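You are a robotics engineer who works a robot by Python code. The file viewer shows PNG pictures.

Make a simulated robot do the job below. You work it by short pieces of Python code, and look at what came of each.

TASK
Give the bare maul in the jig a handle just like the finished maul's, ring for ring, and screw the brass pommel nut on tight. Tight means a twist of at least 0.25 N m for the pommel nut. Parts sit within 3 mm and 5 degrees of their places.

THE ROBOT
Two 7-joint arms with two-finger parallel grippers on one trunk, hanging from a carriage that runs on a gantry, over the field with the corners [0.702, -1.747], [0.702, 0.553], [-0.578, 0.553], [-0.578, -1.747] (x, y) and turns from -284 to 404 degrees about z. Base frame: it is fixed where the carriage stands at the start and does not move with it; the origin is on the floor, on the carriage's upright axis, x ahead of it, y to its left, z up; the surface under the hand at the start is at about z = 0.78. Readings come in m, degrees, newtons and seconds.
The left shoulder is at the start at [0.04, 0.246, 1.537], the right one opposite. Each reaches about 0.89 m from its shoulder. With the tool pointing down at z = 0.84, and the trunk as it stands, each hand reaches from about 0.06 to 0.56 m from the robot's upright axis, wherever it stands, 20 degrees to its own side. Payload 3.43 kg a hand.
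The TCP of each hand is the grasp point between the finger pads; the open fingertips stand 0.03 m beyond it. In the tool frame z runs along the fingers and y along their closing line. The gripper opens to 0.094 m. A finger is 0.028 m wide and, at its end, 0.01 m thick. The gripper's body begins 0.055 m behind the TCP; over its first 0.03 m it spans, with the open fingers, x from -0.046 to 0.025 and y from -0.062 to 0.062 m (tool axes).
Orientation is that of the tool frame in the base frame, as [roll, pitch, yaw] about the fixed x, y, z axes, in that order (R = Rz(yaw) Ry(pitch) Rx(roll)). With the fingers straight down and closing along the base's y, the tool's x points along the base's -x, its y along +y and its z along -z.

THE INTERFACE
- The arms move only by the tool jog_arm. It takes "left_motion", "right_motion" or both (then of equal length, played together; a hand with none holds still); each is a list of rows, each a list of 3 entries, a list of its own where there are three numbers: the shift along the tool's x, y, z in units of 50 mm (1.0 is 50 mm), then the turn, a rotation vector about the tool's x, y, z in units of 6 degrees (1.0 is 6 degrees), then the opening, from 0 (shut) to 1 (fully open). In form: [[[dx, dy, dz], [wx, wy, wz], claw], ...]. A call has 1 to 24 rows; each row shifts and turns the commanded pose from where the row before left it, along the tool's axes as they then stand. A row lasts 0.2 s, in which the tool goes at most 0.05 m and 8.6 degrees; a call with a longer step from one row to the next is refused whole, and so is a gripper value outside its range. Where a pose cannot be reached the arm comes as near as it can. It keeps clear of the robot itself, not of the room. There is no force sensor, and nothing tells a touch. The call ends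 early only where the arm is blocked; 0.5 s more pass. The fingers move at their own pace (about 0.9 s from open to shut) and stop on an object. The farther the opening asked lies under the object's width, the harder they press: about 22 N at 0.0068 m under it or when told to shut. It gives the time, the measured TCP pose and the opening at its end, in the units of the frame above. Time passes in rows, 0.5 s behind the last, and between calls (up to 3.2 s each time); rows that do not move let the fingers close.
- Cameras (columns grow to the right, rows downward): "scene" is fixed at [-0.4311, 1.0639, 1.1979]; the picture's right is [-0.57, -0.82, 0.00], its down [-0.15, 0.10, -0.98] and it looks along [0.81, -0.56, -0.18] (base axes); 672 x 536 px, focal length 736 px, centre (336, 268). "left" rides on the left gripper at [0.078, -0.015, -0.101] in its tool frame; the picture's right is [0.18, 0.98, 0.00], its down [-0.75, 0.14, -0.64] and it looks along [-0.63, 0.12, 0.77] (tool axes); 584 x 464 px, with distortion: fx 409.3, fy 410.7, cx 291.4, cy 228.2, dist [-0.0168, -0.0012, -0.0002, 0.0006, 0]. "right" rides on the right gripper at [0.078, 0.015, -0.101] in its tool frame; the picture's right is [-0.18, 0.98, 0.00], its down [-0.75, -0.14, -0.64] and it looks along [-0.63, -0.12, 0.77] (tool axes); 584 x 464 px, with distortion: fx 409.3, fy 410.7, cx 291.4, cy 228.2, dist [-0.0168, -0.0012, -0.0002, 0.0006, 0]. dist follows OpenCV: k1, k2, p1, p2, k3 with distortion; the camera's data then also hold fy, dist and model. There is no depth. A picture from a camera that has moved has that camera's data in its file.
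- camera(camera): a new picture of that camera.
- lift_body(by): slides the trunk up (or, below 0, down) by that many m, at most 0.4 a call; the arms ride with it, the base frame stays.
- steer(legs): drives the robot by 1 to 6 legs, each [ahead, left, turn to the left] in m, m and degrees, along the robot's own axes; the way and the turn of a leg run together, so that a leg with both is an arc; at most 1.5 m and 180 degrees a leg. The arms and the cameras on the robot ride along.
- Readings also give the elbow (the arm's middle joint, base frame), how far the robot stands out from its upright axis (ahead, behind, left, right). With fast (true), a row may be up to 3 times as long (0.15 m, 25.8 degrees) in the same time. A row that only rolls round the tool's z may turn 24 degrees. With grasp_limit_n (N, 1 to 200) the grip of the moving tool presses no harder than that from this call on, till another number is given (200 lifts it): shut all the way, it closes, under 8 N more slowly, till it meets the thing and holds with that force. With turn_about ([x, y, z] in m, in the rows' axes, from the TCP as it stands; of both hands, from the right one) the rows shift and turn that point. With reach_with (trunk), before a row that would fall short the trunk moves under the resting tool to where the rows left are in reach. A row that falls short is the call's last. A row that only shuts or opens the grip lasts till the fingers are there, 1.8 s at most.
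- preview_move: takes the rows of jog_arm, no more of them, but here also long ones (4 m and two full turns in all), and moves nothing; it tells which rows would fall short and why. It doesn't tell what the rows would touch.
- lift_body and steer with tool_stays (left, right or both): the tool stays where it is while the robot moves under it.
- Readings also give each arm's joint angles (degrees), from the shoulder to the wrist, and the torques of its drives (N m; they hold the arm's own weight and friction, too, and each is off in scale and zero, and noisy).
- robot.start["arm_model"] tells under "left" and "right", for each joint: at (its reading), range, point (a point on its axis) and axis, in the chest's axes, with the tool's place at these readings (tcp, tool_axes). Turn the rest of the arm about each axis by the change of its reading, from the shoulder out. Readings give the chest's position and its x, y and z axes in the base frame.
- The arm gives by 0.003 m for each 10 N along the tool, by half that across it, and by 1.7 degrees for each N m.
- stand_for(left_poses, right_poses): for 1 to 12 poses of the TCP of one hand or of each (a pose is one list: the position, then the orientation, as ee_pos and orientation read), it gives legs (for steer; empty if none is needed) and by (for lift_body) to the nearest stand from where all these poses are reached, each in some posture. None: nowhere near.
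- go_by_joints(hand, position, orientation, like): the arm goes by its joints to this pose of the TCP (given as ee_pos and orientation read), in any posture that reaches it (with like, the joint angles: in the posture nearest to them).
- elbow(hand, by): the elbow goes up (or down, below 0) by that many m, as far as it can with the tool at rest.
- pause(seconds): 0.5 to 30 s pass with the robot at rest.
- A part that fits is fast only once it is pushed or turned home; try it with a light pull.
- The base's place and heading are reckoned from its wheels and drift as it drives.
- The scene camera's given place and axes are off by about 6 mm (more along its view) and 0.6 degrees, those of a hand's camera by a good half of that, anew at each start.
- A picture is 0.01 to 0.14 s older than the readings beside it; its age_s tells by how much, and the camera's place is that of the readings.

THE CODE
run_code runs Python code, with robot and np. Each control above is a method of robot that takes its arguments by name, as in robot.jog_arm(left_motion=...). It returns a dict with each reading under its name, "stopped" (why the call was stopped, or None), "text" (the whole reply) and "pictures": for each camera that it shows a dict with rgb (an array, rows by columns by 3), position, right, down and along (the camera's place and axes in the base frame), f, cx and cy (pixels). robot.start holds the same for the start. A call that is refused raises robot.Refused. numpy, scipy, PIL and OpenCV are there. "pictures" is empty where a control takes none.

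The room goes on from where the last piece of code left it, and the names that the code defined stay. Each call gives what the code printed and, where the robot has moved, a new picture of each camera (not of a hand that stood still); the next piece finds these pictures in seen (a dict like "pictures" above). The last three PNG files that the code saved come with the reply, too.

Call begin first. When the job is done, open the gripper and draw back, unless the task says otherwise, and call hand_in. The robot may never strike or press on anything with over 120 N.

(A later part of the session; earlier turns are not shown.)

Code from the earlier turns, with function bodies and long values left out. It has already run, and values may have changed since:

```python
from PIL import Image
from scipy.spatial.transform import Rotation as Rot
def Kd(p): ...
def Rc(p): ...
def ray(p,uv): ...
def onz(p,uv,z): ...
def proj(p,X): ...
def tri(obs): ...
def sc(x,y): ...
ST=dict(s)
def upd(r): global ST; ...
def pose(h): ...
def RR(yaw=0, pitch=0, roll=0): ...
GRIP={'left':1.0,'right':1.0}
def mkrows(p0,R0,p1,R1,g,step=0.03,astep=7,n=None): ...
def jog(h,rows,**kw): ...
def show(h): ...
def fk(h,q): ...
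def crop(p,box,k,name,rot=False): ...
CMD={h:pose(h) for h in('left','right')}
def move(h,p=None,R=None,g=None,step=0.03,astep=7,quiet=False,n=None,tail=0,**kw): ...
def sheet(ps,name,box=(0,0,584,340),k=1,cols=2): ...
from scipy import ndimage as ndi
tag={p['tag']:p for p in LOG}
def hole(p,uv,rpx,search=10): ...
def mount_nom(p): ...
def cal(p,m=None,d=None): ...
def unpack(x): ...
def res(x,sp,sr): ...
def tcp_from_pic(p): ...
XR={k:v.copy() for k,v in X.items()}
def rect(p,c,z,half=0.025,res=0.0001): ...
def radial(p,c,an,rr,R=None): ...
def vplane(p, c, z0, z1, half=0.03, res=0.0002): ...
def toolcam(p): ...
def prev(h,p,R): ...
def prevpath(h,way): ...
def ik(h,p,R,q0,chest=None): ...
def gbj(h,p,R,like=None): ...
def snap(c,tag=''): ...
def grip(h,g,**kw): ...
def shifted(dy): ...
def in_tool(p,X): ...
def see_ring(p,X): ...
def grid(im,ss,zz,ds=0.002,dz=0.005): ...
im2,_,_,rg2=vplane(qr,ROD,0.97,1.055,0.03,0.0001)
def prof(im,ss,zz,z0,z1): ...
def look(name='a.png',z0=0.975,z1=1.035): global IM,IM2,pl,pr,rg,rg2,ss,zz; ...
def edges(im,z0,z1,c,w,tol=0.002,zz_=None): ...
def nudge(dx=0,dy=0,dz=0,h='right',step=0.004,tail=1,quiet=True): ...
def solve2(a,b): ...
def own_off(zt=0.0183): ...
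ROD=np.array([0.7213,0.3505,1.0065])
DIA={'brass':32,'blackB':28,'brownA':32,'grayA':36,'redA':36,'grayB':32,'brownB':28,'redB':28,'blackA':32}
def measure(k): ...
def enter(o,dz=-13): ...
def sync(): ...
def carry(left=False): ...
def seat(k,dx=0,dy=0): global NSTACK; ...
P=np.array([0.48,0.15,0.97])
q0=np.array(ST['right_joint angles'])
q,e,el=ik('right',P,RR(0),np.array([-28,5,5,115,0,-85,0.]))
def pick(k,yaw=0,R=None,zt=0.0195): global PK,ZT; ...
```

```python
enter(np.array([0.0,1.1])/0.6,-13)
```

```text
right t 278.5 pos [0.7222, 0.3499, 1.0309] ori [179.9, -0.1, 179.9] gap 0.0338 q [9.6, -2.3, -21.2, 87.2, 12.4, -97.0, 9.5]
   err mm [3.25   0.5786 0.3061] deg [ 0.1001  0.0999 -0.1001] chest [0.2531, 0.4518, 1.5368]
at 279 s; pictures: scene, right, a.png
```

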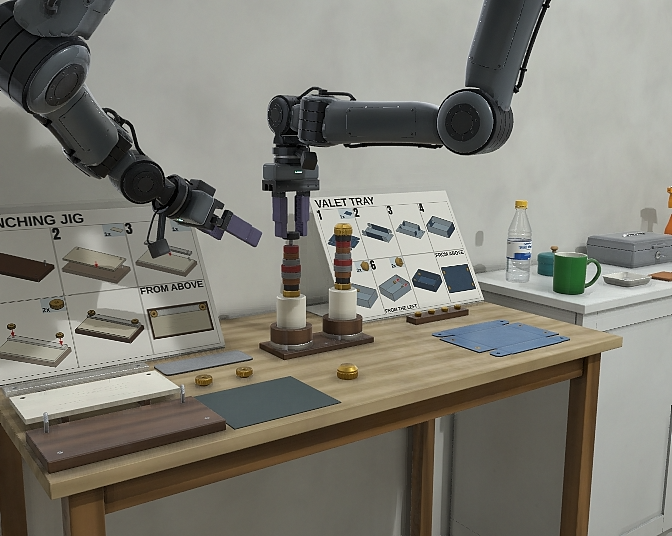

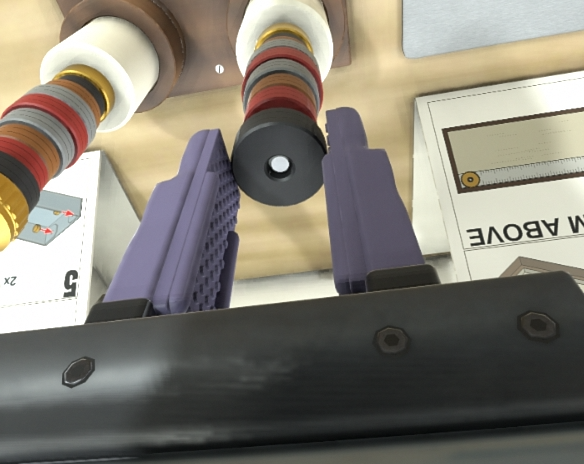

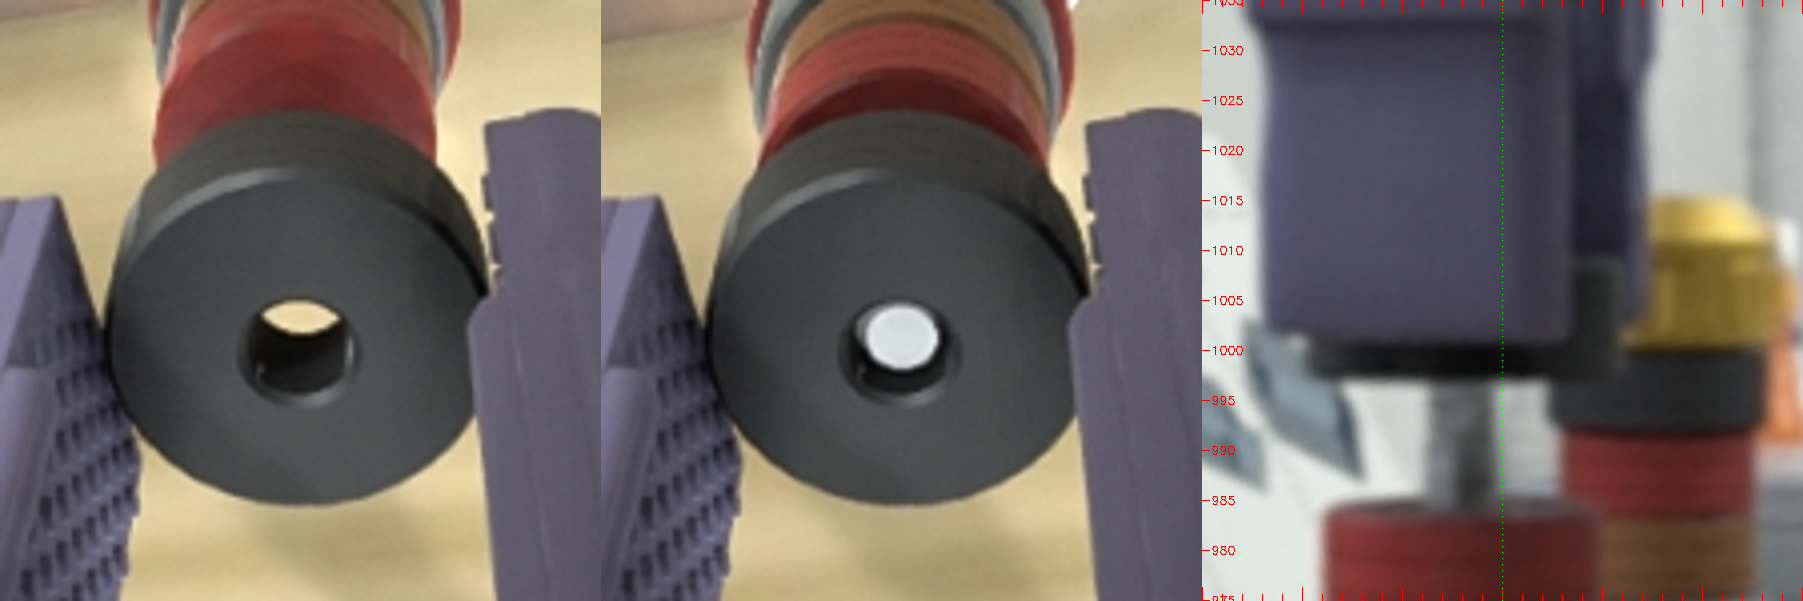

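```python
seat('blackA',0,0)
pl=snap('left','nine')
move('right',[0.62,0.35,1.05],quiet=True)
PM=tri([(cal(tag['y3']),(391,72)),(cal(tag['y2']),(845-584,95)),(cal(tag['y1']),(241,166))]); print(PM)
move('right',[PM[0][0],PM[0][1],0.94],quiet=True,tail=1); sync()
move('right',[PM[0][0],PM[0][1],0.865],g=0.66,tail=2)
pp=snap('right','pom'); crop(pp,(200,20,360,160),6,'c.png')
IM,ss,zz,rg=vplane(pl,ROD,0.93,1.03,0.04,0.00012); Image.fromarray(grid(IM,ss,zz)).save('a.png')
```

```text
right t 279.9 pos [0.7203, 0.351, 1.0207] ori [179.9, -0.1, 179.9] gap 0.0338 q [9.4, -2.5, -21.1, 85.8, 12.3, -95.5, 9.4]
   err mm [1.35   1.6786 0.4067] deg [ 0.1001  0.0999 -0.1001] chest [0.2532, 0.4518, 1.5368]
(array([0.5372, 0.3519, 0.7985]), [array([-0.8486,  1.0971]), array([-1.0143, -1.1782]), array([-0.085 ,  0.2635])])
right t 285.7 pos [0.5347, 0.3514, 0.8641] ori [179.8, 0.0, 180.0] gap 0.0616 q [-14.1, 2.6, -27.0, 84.8, 12.0, -70.6, 15.9]
   err mm [-2.5406 -0.4624 -0.9   ] deg [ 0.2 -0.   0. ] chest [0.2531, 0.4518, 1.5368]
at 286 s; pictures: scene, right, b.png, c.png, a.png
```

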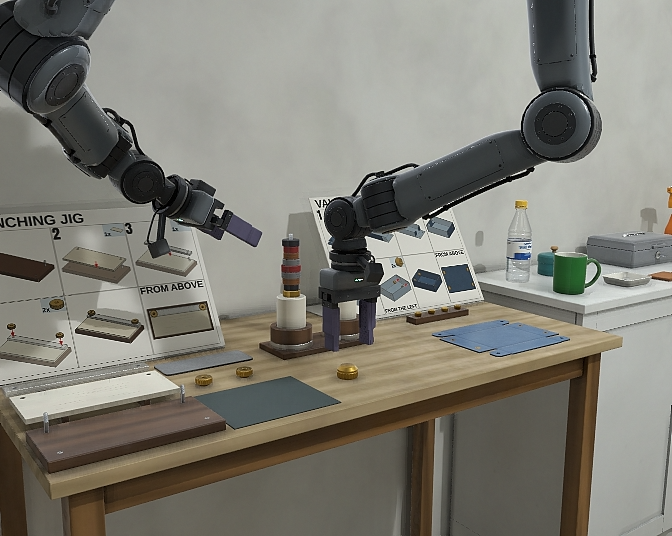

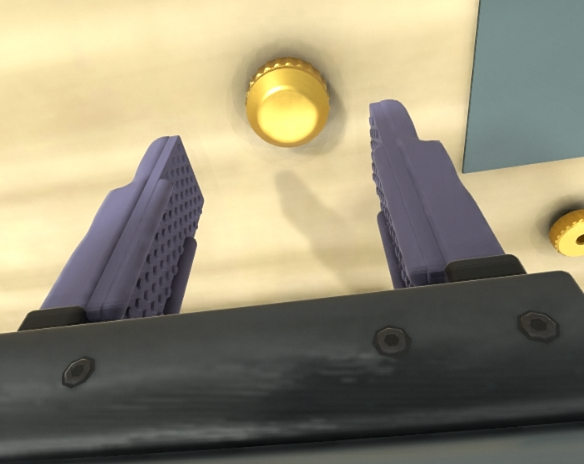

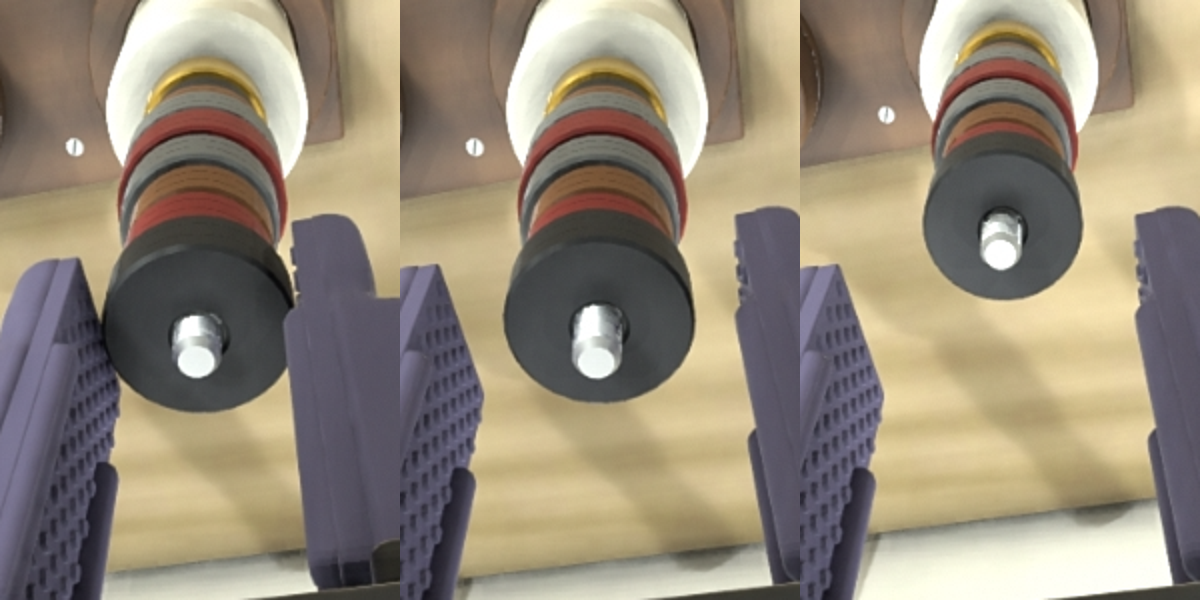

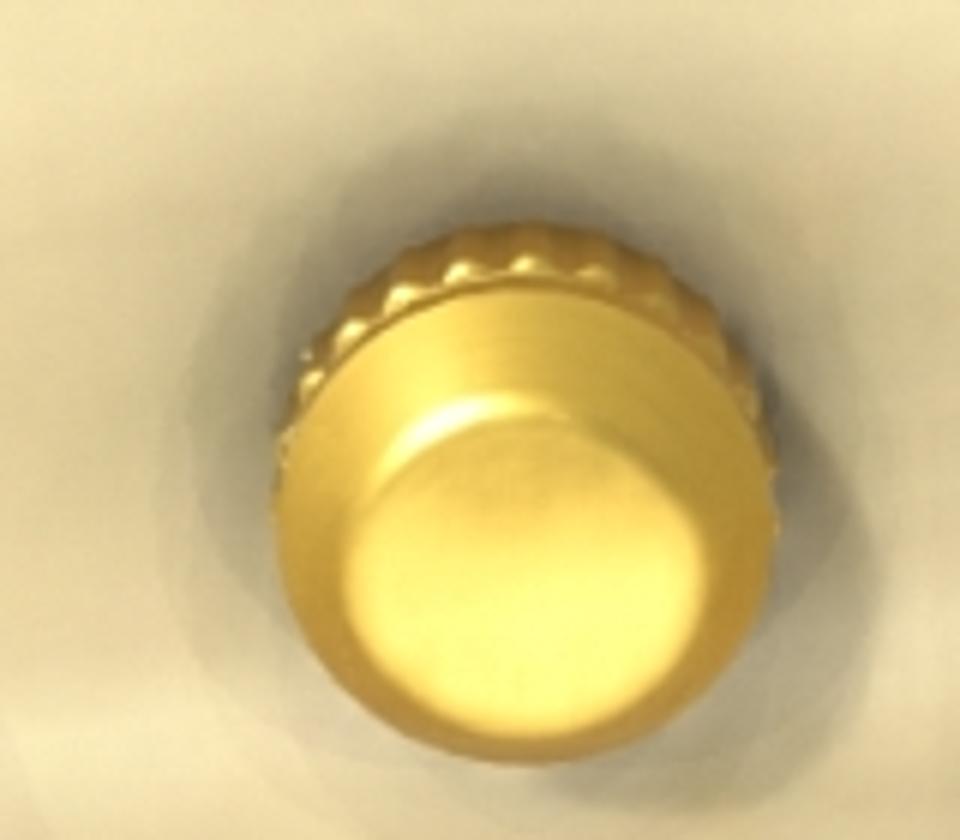

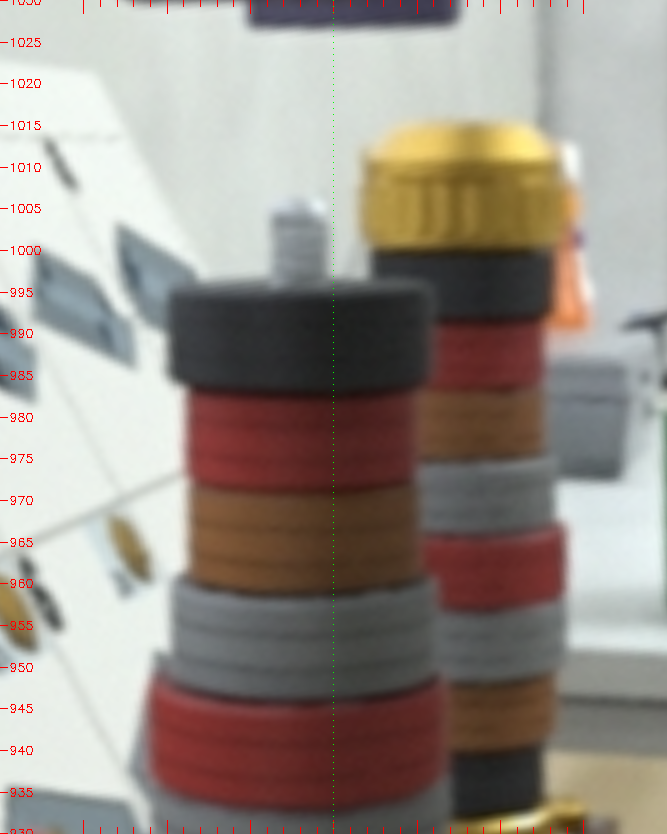

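```python
def circ_fit(P):
    A=np.c_[2*P[:,0],2*P[:,1],np.ones(len(P))]; s_=np.linalg.lstsq(A,(P[:,:2]**2).sum(1),rcond=None)[0]
    return s_[:2],np.sqrt(s_[2]+s_[0]**2+s_[1]**2)
sh=np.array([(525,285),(440,300),(350,360),(290,450),(276,540),(310,650),(400,730),(530,766),(660,728),(745,640),(776,530),(750,415),(680,335),(600,297)])
uv=(sh+0.5)/6-0.5+[200,20]
for z in(0.797,0.799):
    print(z,circ_fit(onz(cal(pp),uv,z)))
c,r_=circ_fit(onz(cal(pp),uv,0.798)); UV1=uv
e=pp['tcp']-CMD['right'][0]
move('right',[c[0]-e[0],c[1]-e[1],0.822],step=0.012,tail=2)
p=snap('right','pom2'); d=np.r_[c,0.8135]-p['tcp']; print(d*1000)
nudge(*(d*1000),tail=2,quiet=False)
pp2=snap('right','pom3'); crop(pp2,(200,100,360,250),6,'c.png'); print(pp2['tcp'])
```

```text
0.797 (array([0.5369, 0.3531]), np.float64(0.01765760343080535))
0.799 (array([0.536 , 0.3533]), np.float64(0.017443594601797837))
right t 286.9 pos [0.5382, 0.3528, 0.821] ori [179.8, 0.0, 180.0] gap 0.0616 q [-10.8, -0.1, -25.4, 73.6, 10.2, -63.4, 16.3]
   err mm [-0.287  -1.2235 -1.    ] deg [ 0.2 -0.   0. ] chest [0.2531, 0.4518, 1.5368]
[-1.844  0.503 -7.027]
right t 287.8 pos [0.5377, 0.3529, 0.8146] ori [179.7, 0.1, 180.0] gap 0.0616 q [-10.5, -0.3, -25.2, 72.1, 9.9, -62.2, 16.4]
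   err mm [ 1.057  -1.6266 -0.373 ] deg [ 0.3    -0.1     0.0003] chest [0.2531, 0.4518, 1.5368]
[0.5373 0.3524 0.815 ]
at 288 s; pictures: scene, right, c.png
```

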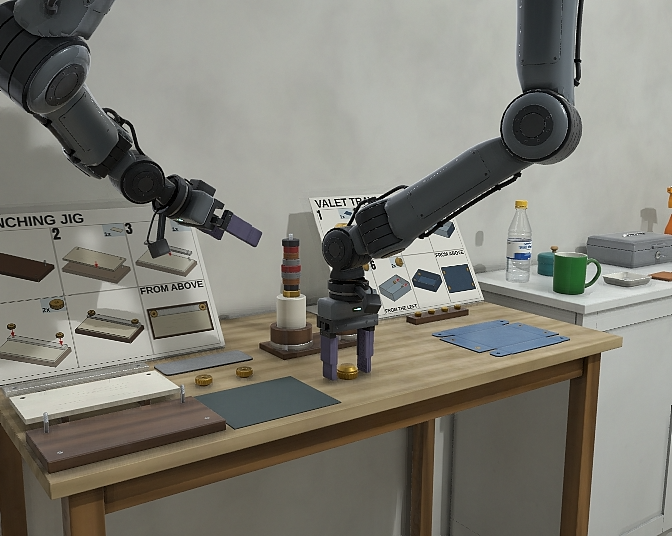

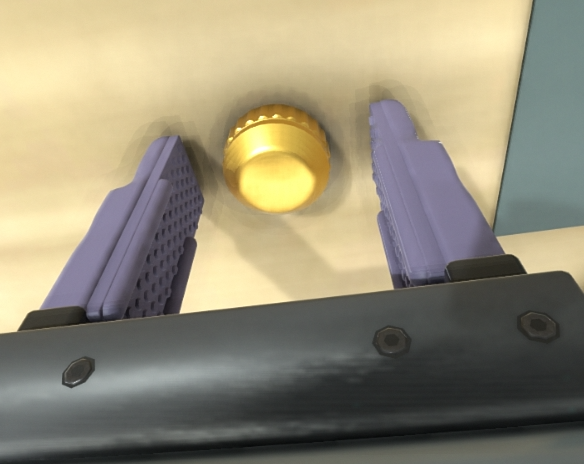

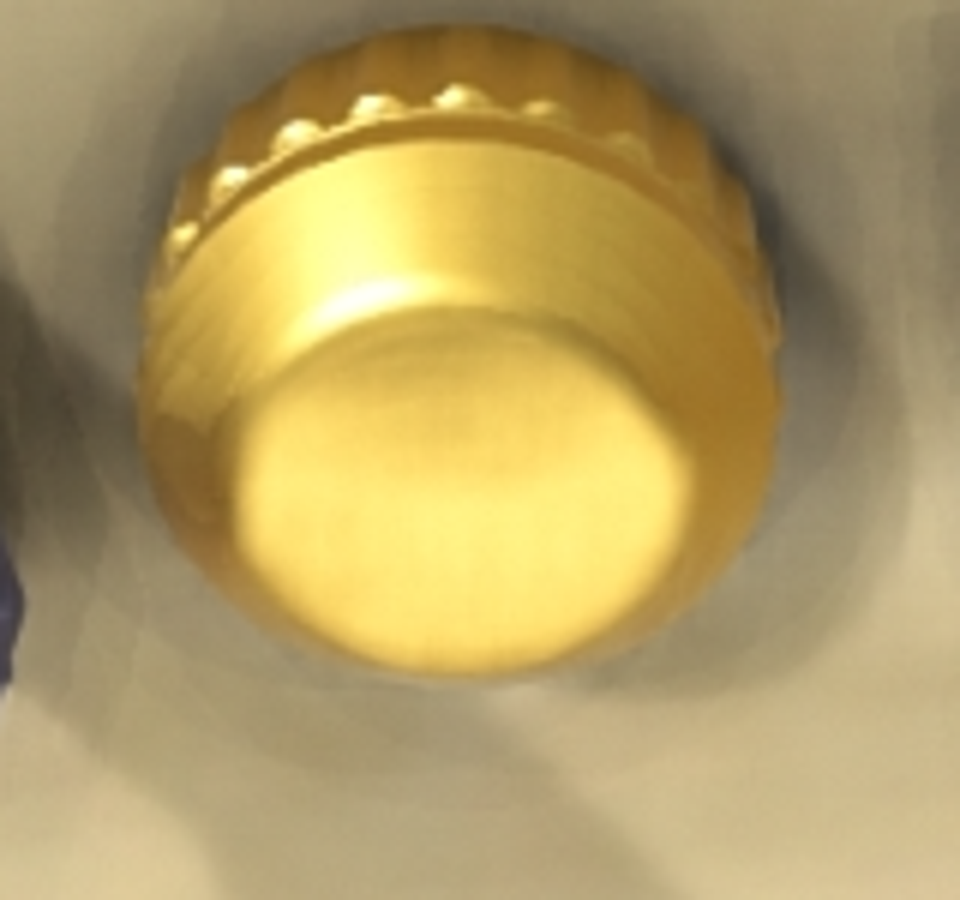

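```python
sh2=np.array([(460,139),(370,147),(280,185),(200,255),(150,345),(140,410),(170,510),(240,595),(690,598),(755,515),(780,410),(755,295),(690,215),(620,170),(540,146)])
UV2=(sh2+0.5)/6-0.5+[200,100]
for z in(0.796,0.798,0.800):
    a=circ_fit(onz(cal(pp),UV1,z)); b=circ_fit(onz(cal(pp2),UV2,z)); print(z,a,b,in_tool(pp2,np.r_[b[0],z])*1000)
# lower edge of the knurl (near side), on the table
lo=(np.array([(460,24),(370,38),(290,75),(560,40),(630,70),(700,130),(235,118)])+0.5)/6-0.5+[200,100]
print(onz(cal(pp2),lo,0.7835))
```

```text
0.796 (array([0.5373, 0.353 ]), np.float64(0.017764607845289035)) (array([0.539 , 0.3514]), np.float64(0.017620234207533923)) [-1.6323 -1.1428 18.9895]
0.798 (array([0.5365, 0.3532]), np.float64(0.017550599016296502)) (array([0.5377, 0.3517]), np.float64(0.01731936783788016)) [-0.4178 -0.8372 16.988 ]
0.8 (array([0.5356, 0.3534]), np.float64(0.017336590187287525)) (array([0.5365, 0.352 ]), np.float64(0.017018501468195602)) [ 0.7966 -0.5316 14.9865]
[[0.521  0.3544 0.7835]
 [0.521  0.3494 0.7835]
 [0.5223 0.3445 0.7835]
 [0.5229 0.3597 0.7835]
 [0.5253 0.3632 0.7835]
 [0.5296 0.3666 0.7835]
 [0.5242 0.3409 0.7835]]
at 288 s; pictures: none, as the robot has not moved
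```

```python
nudge(0.6,-0.7,-1.2,tail=2)
pa=snap('right','pompre')
print(grip('right',0.0,grasp_limit_n=20)); pb=snap('right','pomclosed')
nudge(0,0,50,step=0.015); pc=snap('right','pomlift'); PK=pc
sheet([pa,pb,pc],'c.png',(200,90,360,240),3,3); print(pa['tcp'],pc['gap'])
move('right',[CMD['right'][0][0],CMD['right'][0][1],0.90],quiet=True)
move('right',[0.625,0.35,1.0],RR(-5),quiet=True)
move('right',[0.66,0.35,1.058],RR(0),quiet=True,tail=1); sync()
move('right',[ROD[0],ROD[1],1.058],step=0.02,quiet=True,tail=1)
for z in(0.009,0.004):
    p=snap('right','ap'); d=ROD+[0,0,z+0.0325]-p['tcp']; print('d',d*1000)
    assert np.linalg.norm(d[:2])<0.005
    nudge(*(d*1000),step=0.004,tail=2)
look(); show('right')
```

```text
0.0344
[0.538  0.353  0.8133] 0.0344
d [ 0.0512  0.5257 -7.6281]
d [ 0.2668  0.1427 -6.1613]
tcp [0.7228 0.3504 1.0419] gap 0.0344
right t 297.7 pos [0.7239, 0.3507, 1.0418] ori [180.0, -0.1, 180.0] gap 0.0344 q [10.1, -2.0, -21.5, 88.5, 11.9, -99.0, 10.2]
at 298 s; pictures: scene, right, c.png, a.png
```

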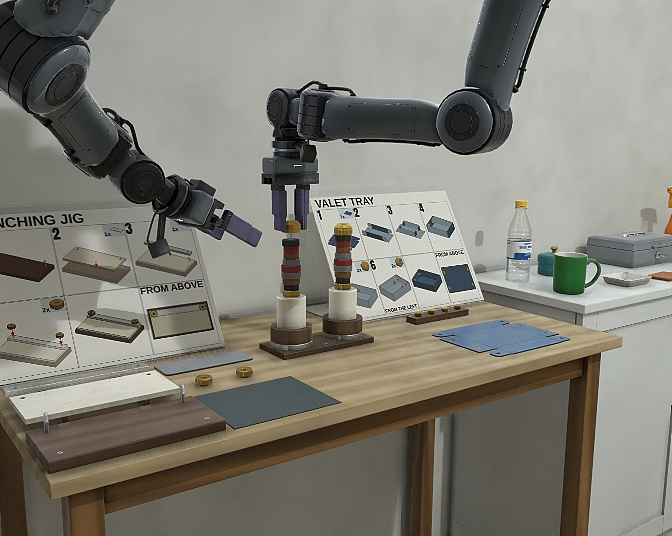

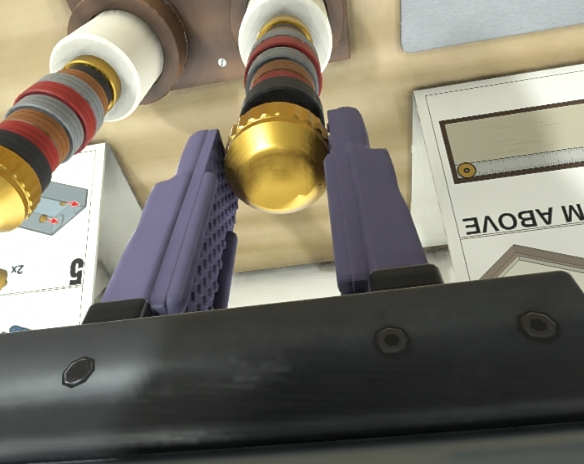

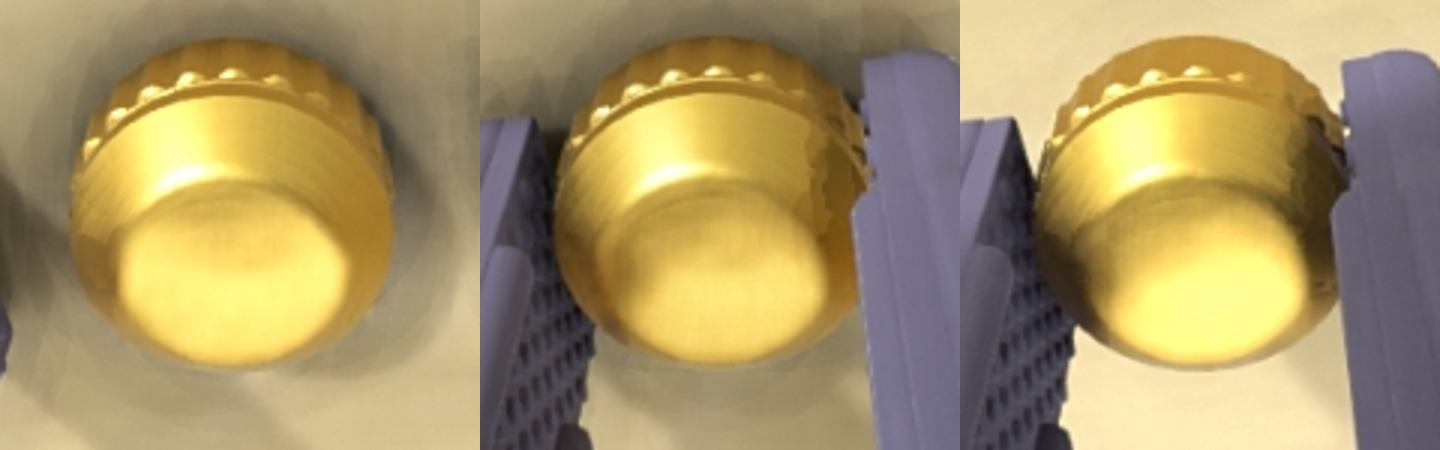

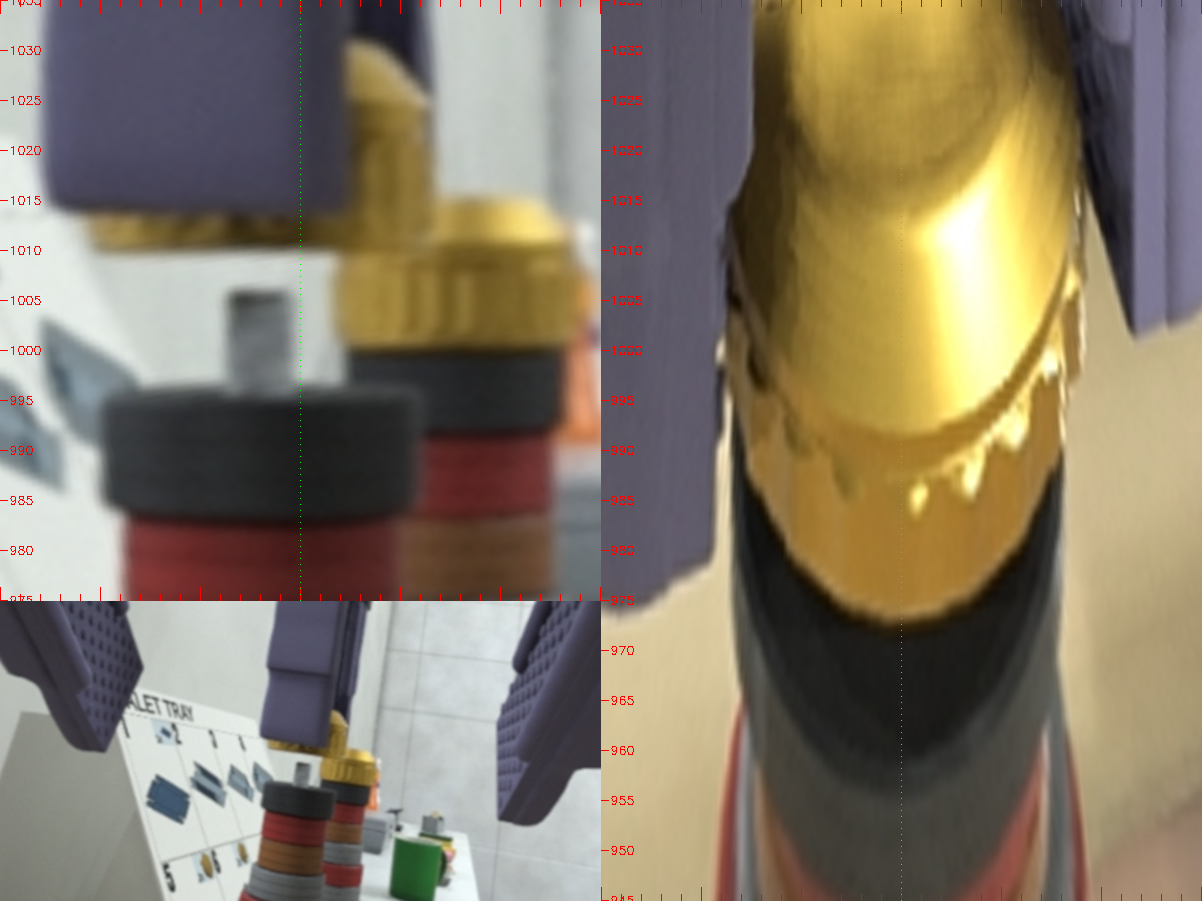

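```python
print('torques',ST['right_joint torques'])
def spinrows(deg,dz=0,a=(0,0),g=None,astep=8):
    # deg>0: clockwise seen from above (about the tool's +z); dz mm up; a: axis in tool xy (m)
    p0,R0=CMD['right']; a=np.array([a[0],a[1],0.]); C=p0+R0.apply(a); g=GRIP['right'] if g is None else g
    n=int(np.ceil(abs(deg)/astep)); rows=[]; p,R=p0,R0
    for i in range(1,n+1):
        R1=R0*Rot.from_euler('z',deg*i/n,degrees=True); p1=C-R1.apply(a)+np.array([0,0,dz/1000*i/n])
        rows+=mkrows(p,R,p1,R1,g,n=1); p,R=p1,R1
    return rows,p,R
def spin(deg,dz=0,a=(0,0),g=None,astep=8,tail=1,**kw):
    rows,p,R=spinrows(deg,dz,a,g,astep); rows+=[[[0,0,0],[0,0,0],rows[-1][2]]]*tail
    for i in range(0,len(rows),24):
        r=upd(robot.jog_arm(right_motion=rows[i:i+24],**kw))
        if r.get('stopped') or 'out of reach' in r['text']:
            print(r['text']); CMD['right']=pose('right'); raise RuntimeError('spin fell short')
    GRIP['right']=rows[-1][2]; CMD['right']=(p,R)
    print('pos',ST['right_ee_pos'],'ori',ST['right_orientation'],'gap',ST['right_finger_gap'],'q',ST['right_joint angles'],'tq',ST['right_joint torques'])
    return r
for d in(-170,160):
    rows,_,_=spinrows(d); r=robot.preview_move(right_motion=rows); print(d,r['text'])
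```

```text
torques [13.93, -4.49, 0.38, 10.29, -0.05, 0.09, -0.07]
-170 every row is in reach
160 every row is in reach
at 298 s; pictures: scene
```

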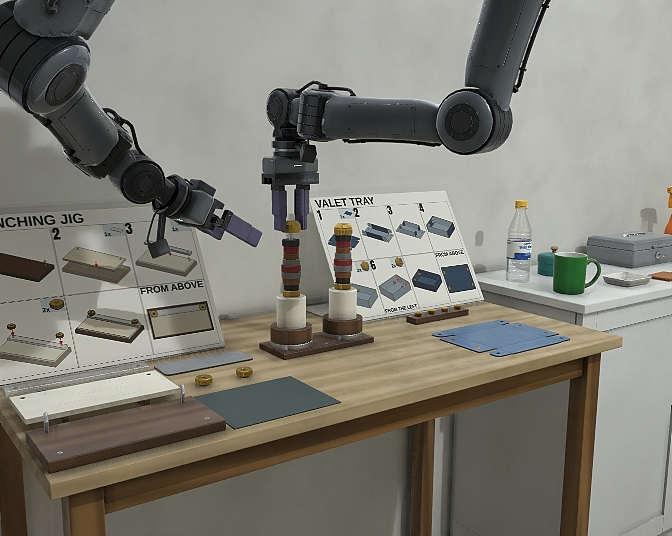

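```python
AX=(0.0013,-0.0002)
def side(z0=0.98,z1=1.03):
    global pl,IM,ss,zz,rg
    pl=snap('left','sd'); IM,ss,zz,rg=vplane(pl,ROD,z0,z1,0.03,0.0001); return grid(IM,ss,zz)
nudge(0,0,2)
ims=[side()]
spin(-80,0,AX); ims.append(side()); p80=snap('right')
spin(-80,0,AX); ims.append(side()); p160=snap('right')
Image.fromarray(np.hstack(ims)).save('b.png')
for p in(p80,p160): print(p['tcp']+p['R'].apply([AX[0],AX[1],0]))
look()
```

```text
pos [0.7205, 0.3511, 1.044] ori [-179.9, -0.1, -100.0] gap 0.0344 q [9.4, -5.7, -11.2, 88.4, -23.5, -99.4, -44.2] tq [14.22, -4.8, -0.33, 9.72, 0.13, 0.05, 0.0]
pos [0.7193, 0.3515, 1.0437] ori [-179.9, -0.3, -19.9] gap 0.0344 q [12.5, -10.4, -0.5, 83.7, -58.4, -101.8, -99.1] tq [14.78, -4.75, -1.65, 8.83, 0.04, 0.09, 0.04]
[0.7204 0.3498 1.0444]
[0.7209 0.3502 1.0438]
tcp [0.7196 0.3505 1.0438] gap 0.0344
at 303 s; pictures: scene, right, b.png, a.png
```

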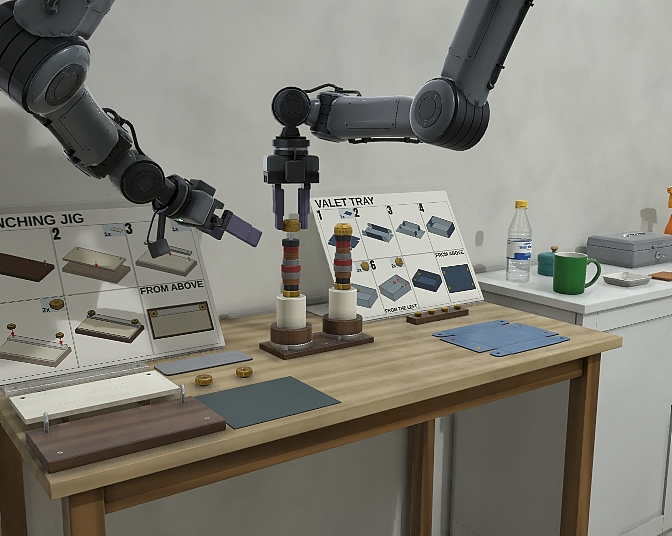

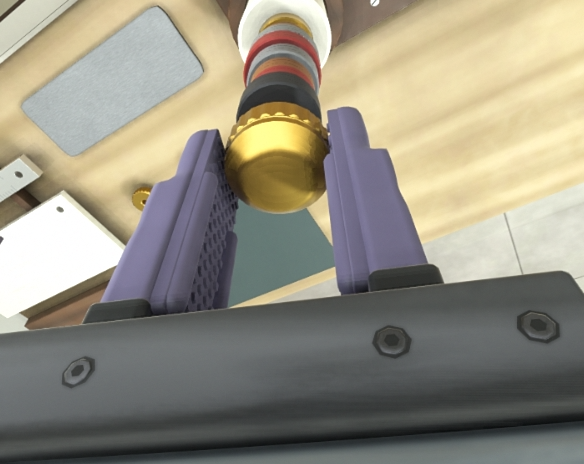

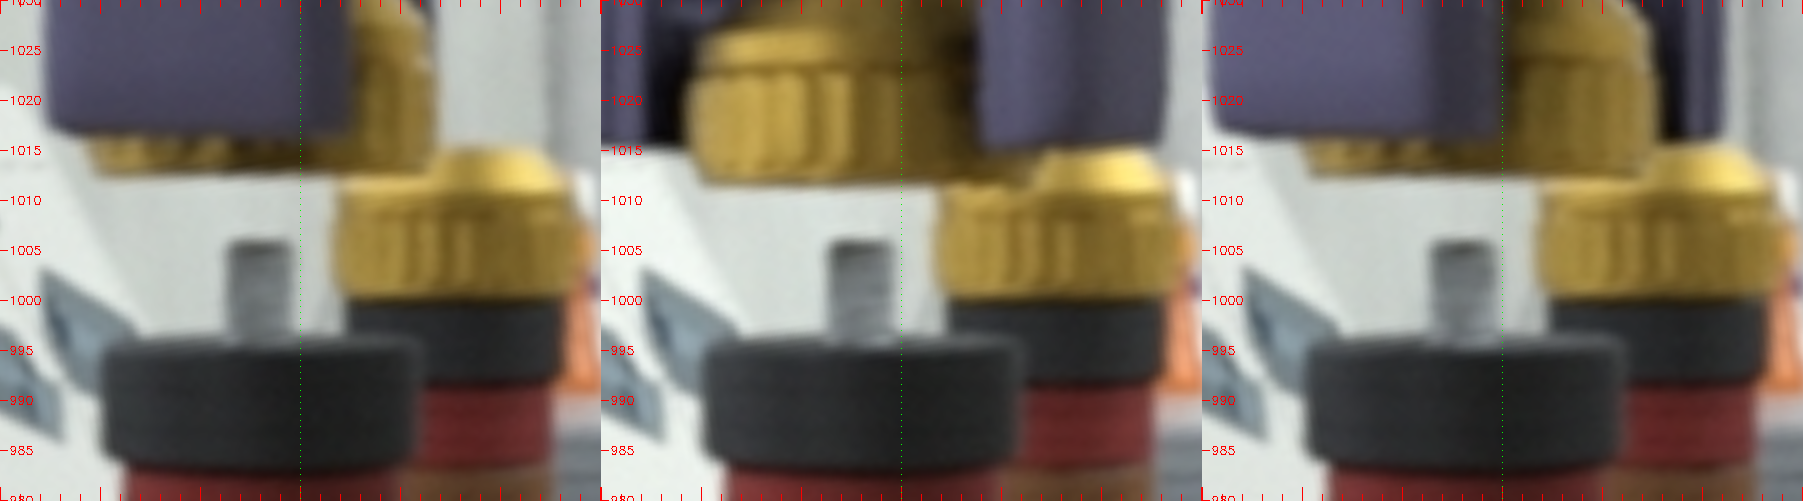

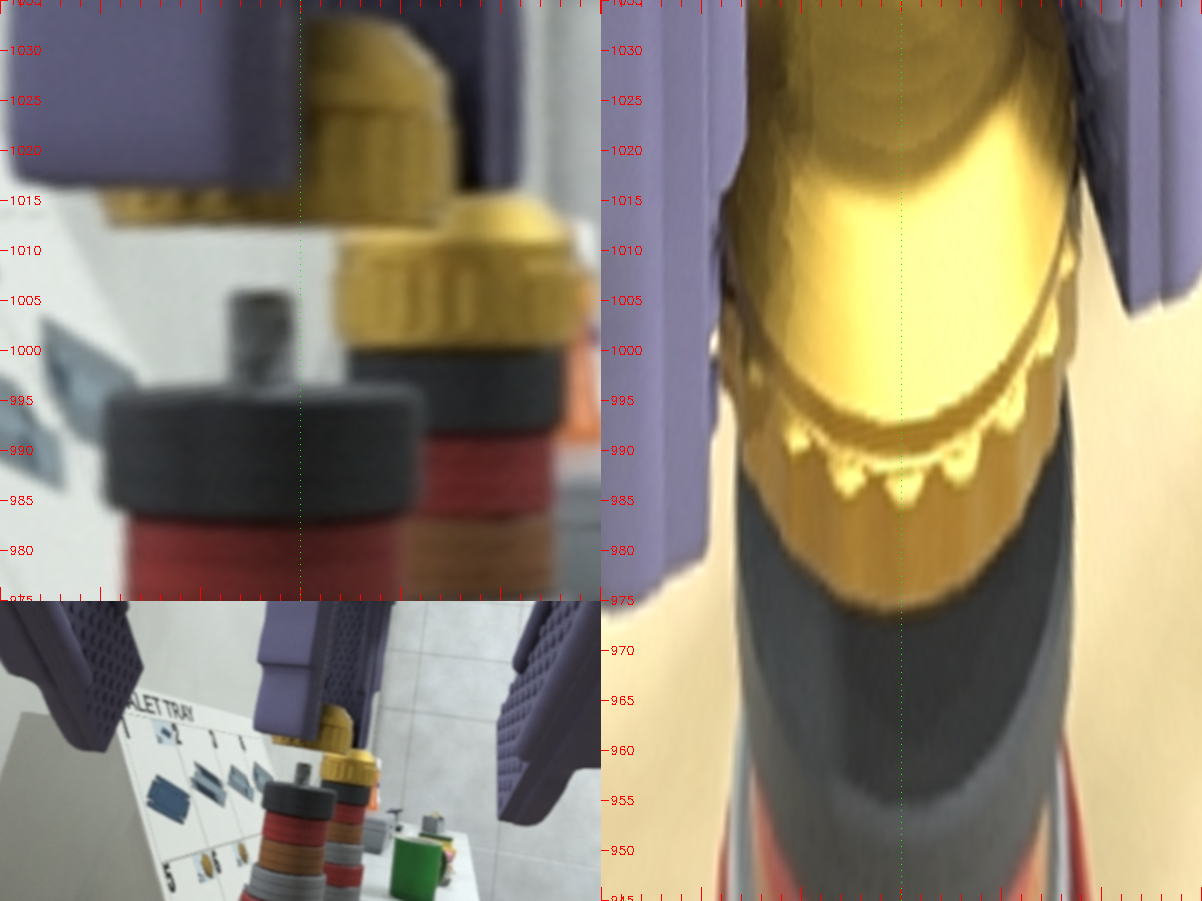

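```python
o=solve2(1.9,-0.4); print(o,rg2)
AX=(0.0008,-0.0002)
nudge(-o[0],-o[1],-3.5,step=0.002,tail=2)
look(); print(ST['right_joint torques'])
```

```text
[-2.1857  1.0164] [0.5663 0.8242 0.    ]
tcp [0.7213 0.3492 1.0416] gap 0.0344
[14.12, -4.88, -1.7, 8.95, -0.01, -0.03, 0.0]
at 304 s; pictures: scene, right, a.png
```

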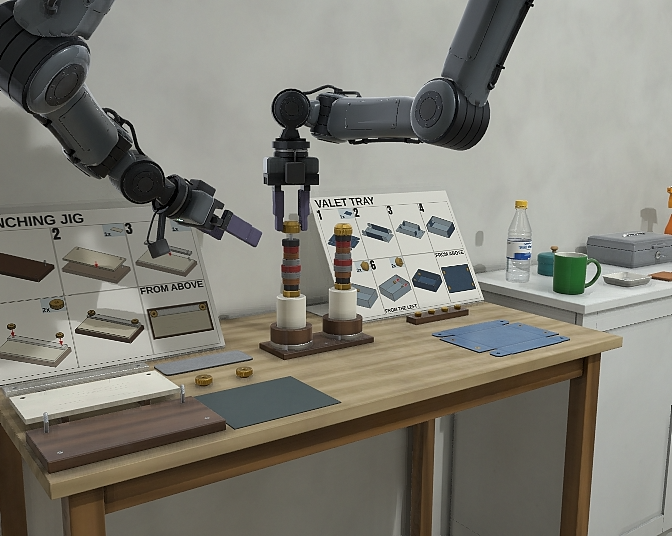

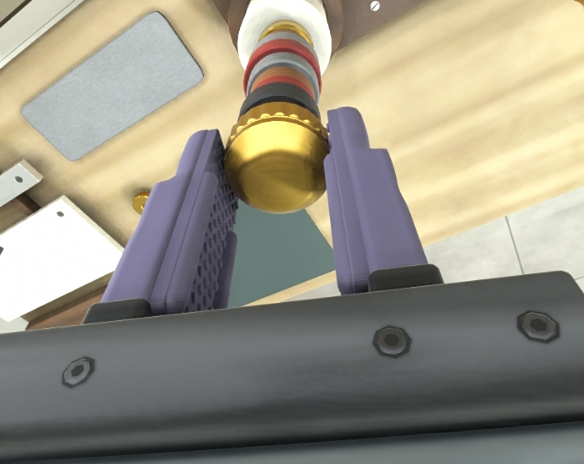

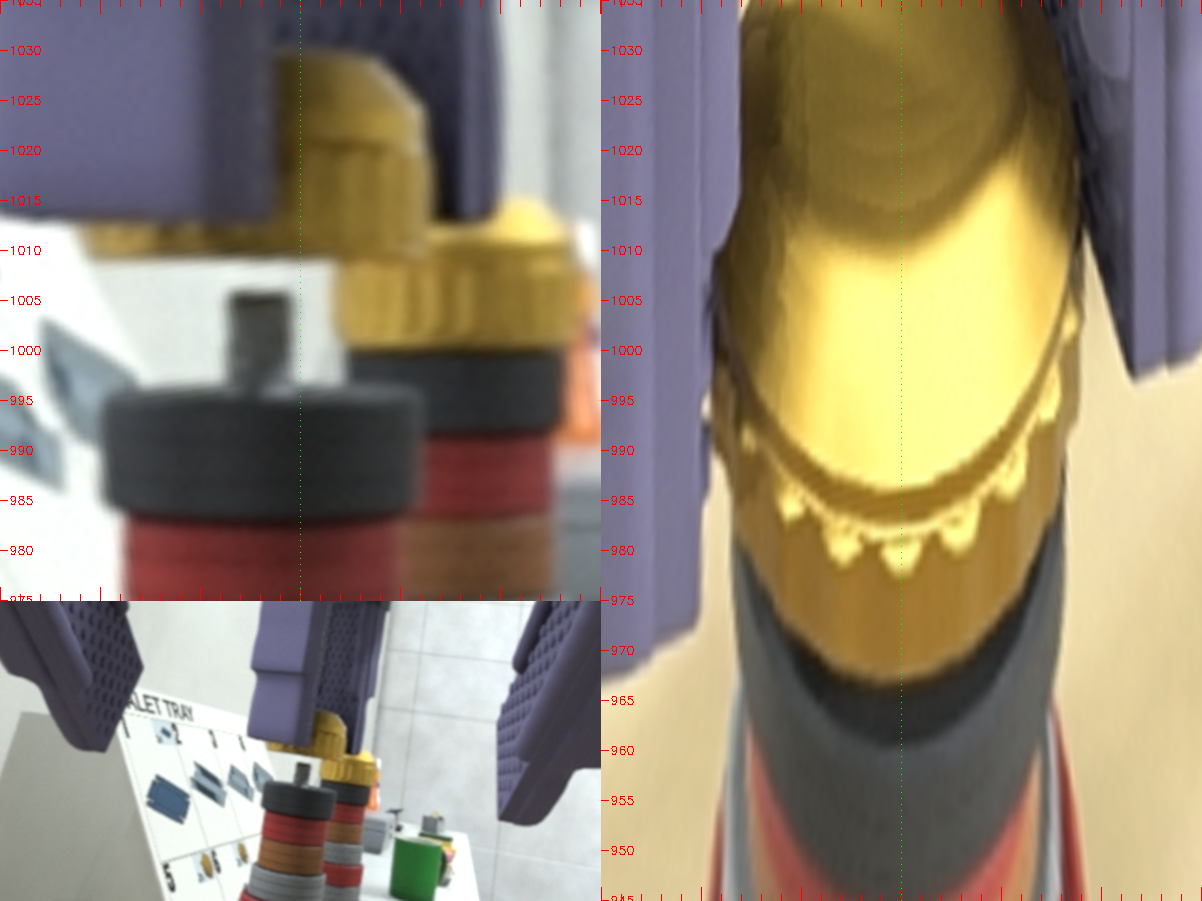

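```python
def under(s0=-0.015,s1=-0.009):
    pf=IM[:,(ss>s0)&(ss<s1)].astype(float).mean(1); y=(pf[:,0]-pf[:,2])/(pf.sum(1)+60)
    y=ndi.gaussian_filter1d(y,2); top=y.max(); idx=np.where(y>top*0.5)[0]
    # top of the black ring, far left column, as the reference
    g=ndi.gaussian_filter1d(IM[:,(ss>-0.017)&(ss<-0.011)].astype(float).mean((1,2)),2)
    return zz[idx.max()]*1000,zz[idx.min()]*1000
nudge(-0.4,0.3,-1.5,step=0.002,tail=1)
ims=[]
for i in range(6):
    ims.append(side(0.985,1.025)); print(i,'cmd %.1f'%(CMD['right'][0][2]*1000),'read',ST['right_ee_pos'],'under %.1f finger %.1f'%under(),ST['right_joint torques'])
    if i>=2 and (under()[0]-U0)-(CMD['right'][0][2]*1000-Z0)>0.9: break
    if i==0: U0,Z0=under()[0],CMD['right'][0][2]*1000
    if i<5: nudge(0,0,-1,tail=1)
while len(ims)<6: ims.append(ims[-1]*0)
Image.fromarray(np.vstack([np.hstack(ims[:3]),np.hstack(ims[3:])])).save('a.png')
```

```text
0 cmd 1041.2 read [0.721, 0.3498, 1.0389] under 1008.0 finger 1010.7 [15.25, -5.17, -1.02, 9.09, 0.02, 0.13, -0.03]
1 cmd 1040.2 read [0.721, 0.3501, 1.0391] under 1006.4 finger 1009.1 [15.11, -4.67, -1.15, 8.78, 0.0, 0.12, -0.07]
2 cmd 1039.2 read [0.721, 0.3502, 1.0388] under 1006.1 finger 1008.8 [14.68, -4.14, -1.28, 9.04, -0.02, 0.08, -0.08]
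3 cmd 1038.2 read [0.7201, 0.3504, 1.0361] under 1004.5 finger 1007.2 [14.03, -3.96, -1.15, 9.08, 0.02, 0.04, -0.01]
4 cmd 1037.2 read [0.7204, 0.3511, 1.0354] under 1003.1 finger 1005.7 [14.83, -4.14, -1.24, 9.05, 0.01, 0.05, -0.05]
5 cmd 1036.2 read [0.7193, 0.3507, 1.0341] under 1002.2 finger 1004.9 [14.88, -4.41, -1.5, 8.79, 0.06, 0.03, 0.04]
at 307 s; pictures: scene, right, a.png
```

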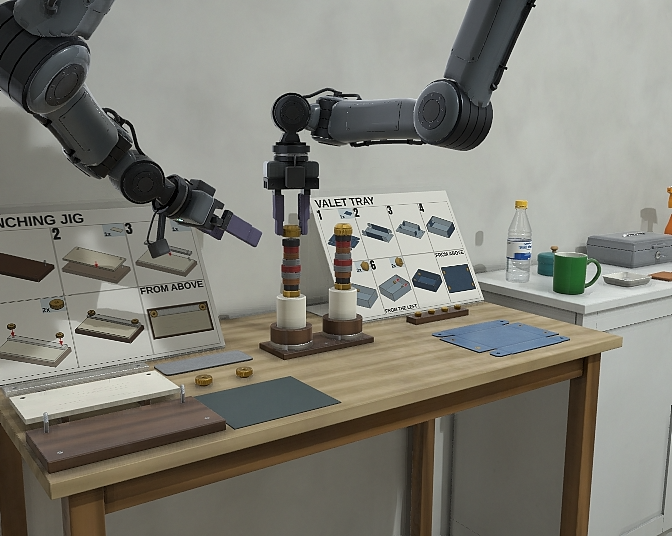

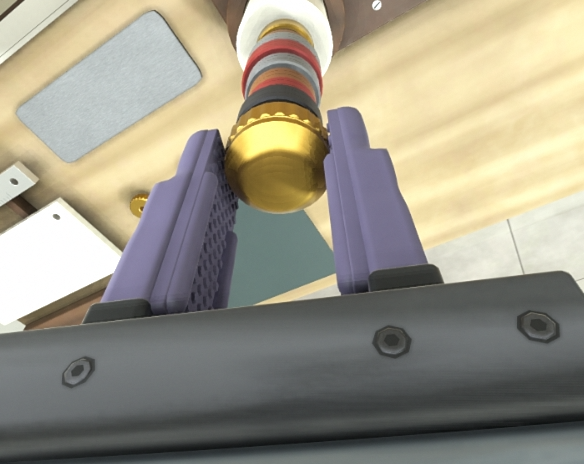

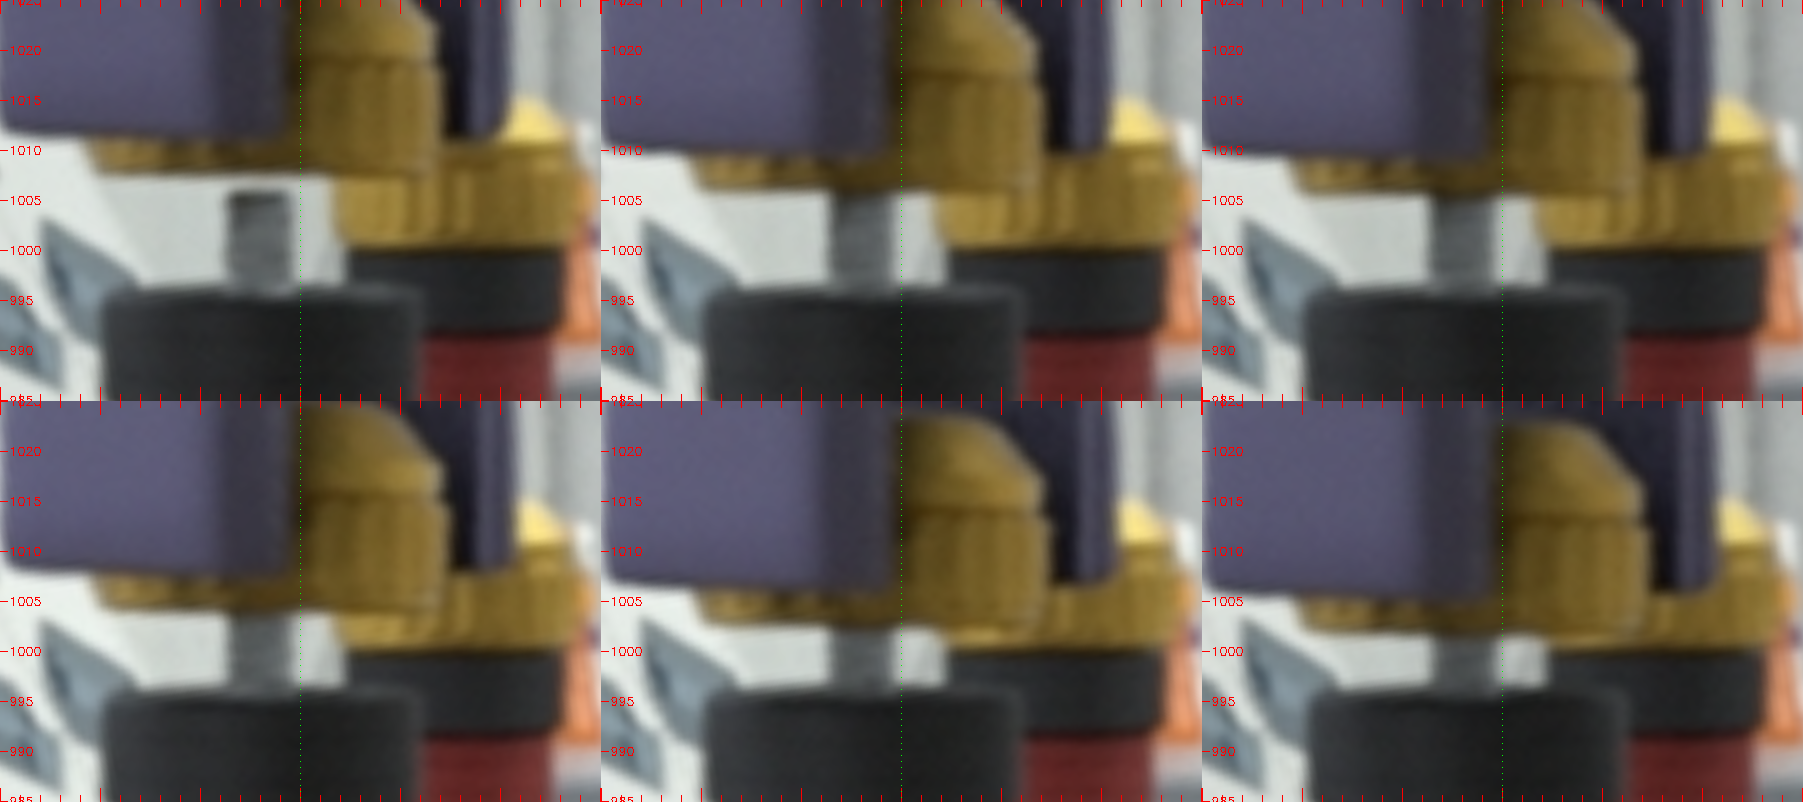

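```python
nudge(0.6,0,0)
ims=[]
for i in range(5):
    ims.append(side(0.985,1.025)); lag=(under()[0])-(CMD['right'][0][2]*1000-1036.2+1002.2)
    print(i,'cmd %.1f'%(CMD['right'][0][2]*1000),'read',ST['right_ee_pos'],'under %.1f finger %.1f'%under(),'lag %.1f'%lag,ST['right_joint torques'])
    if lag>1.0: break
    if i<4: nudge(0,0,-1,tail=1)
while len(ims)<6: ims.append(ims[-1]*0)
Image.fromarray(np.vstack([np.hstack(ims[:3]),np.hstack(ims[3:])])).save('a.png')
```

```text
0 cmd 1036.2 read [0.7214, 0.3506, 1.0351] under 1002.0 finger 1004.5 lag -0.2 [14.44, -3.9, -1.03, 8.35, 0.05, 0.12, -0.02]
1 cmd 1035.2 read [0.7213, 0.3507, 1.0346] under 1001.4 finger 1004.0 lag 0.2 [14.0, -4.34, -1.51, 8.92, 0.03, 0.11, 0.03]
2 cmd 1034.2 read [0.7213, 0.3514, 1.0318] under 1000.2 finger 1002.8 lag -0.0 [14.09, -4.04, -1.49, 8.57, 0.02, 0.04, -0.04]
3 cmd 1033.2 read [0.7213, 0.3514, 1.0318] under 1000.2 finger 1002.8 lag 1.0 [13.19, -4.72, -0.42, 8.09, -0.08, 0.1, -0.08]
4 cmd 1032.2 read [0.7221, 0.3509, 1.0321] under 1000.4 finger 1003.0 lag 2.2 [12.34, -3.48, -0.3, 7.1, -0.01, 0.07, -0.08]
at 310 s; pictures: scene, a.png
```

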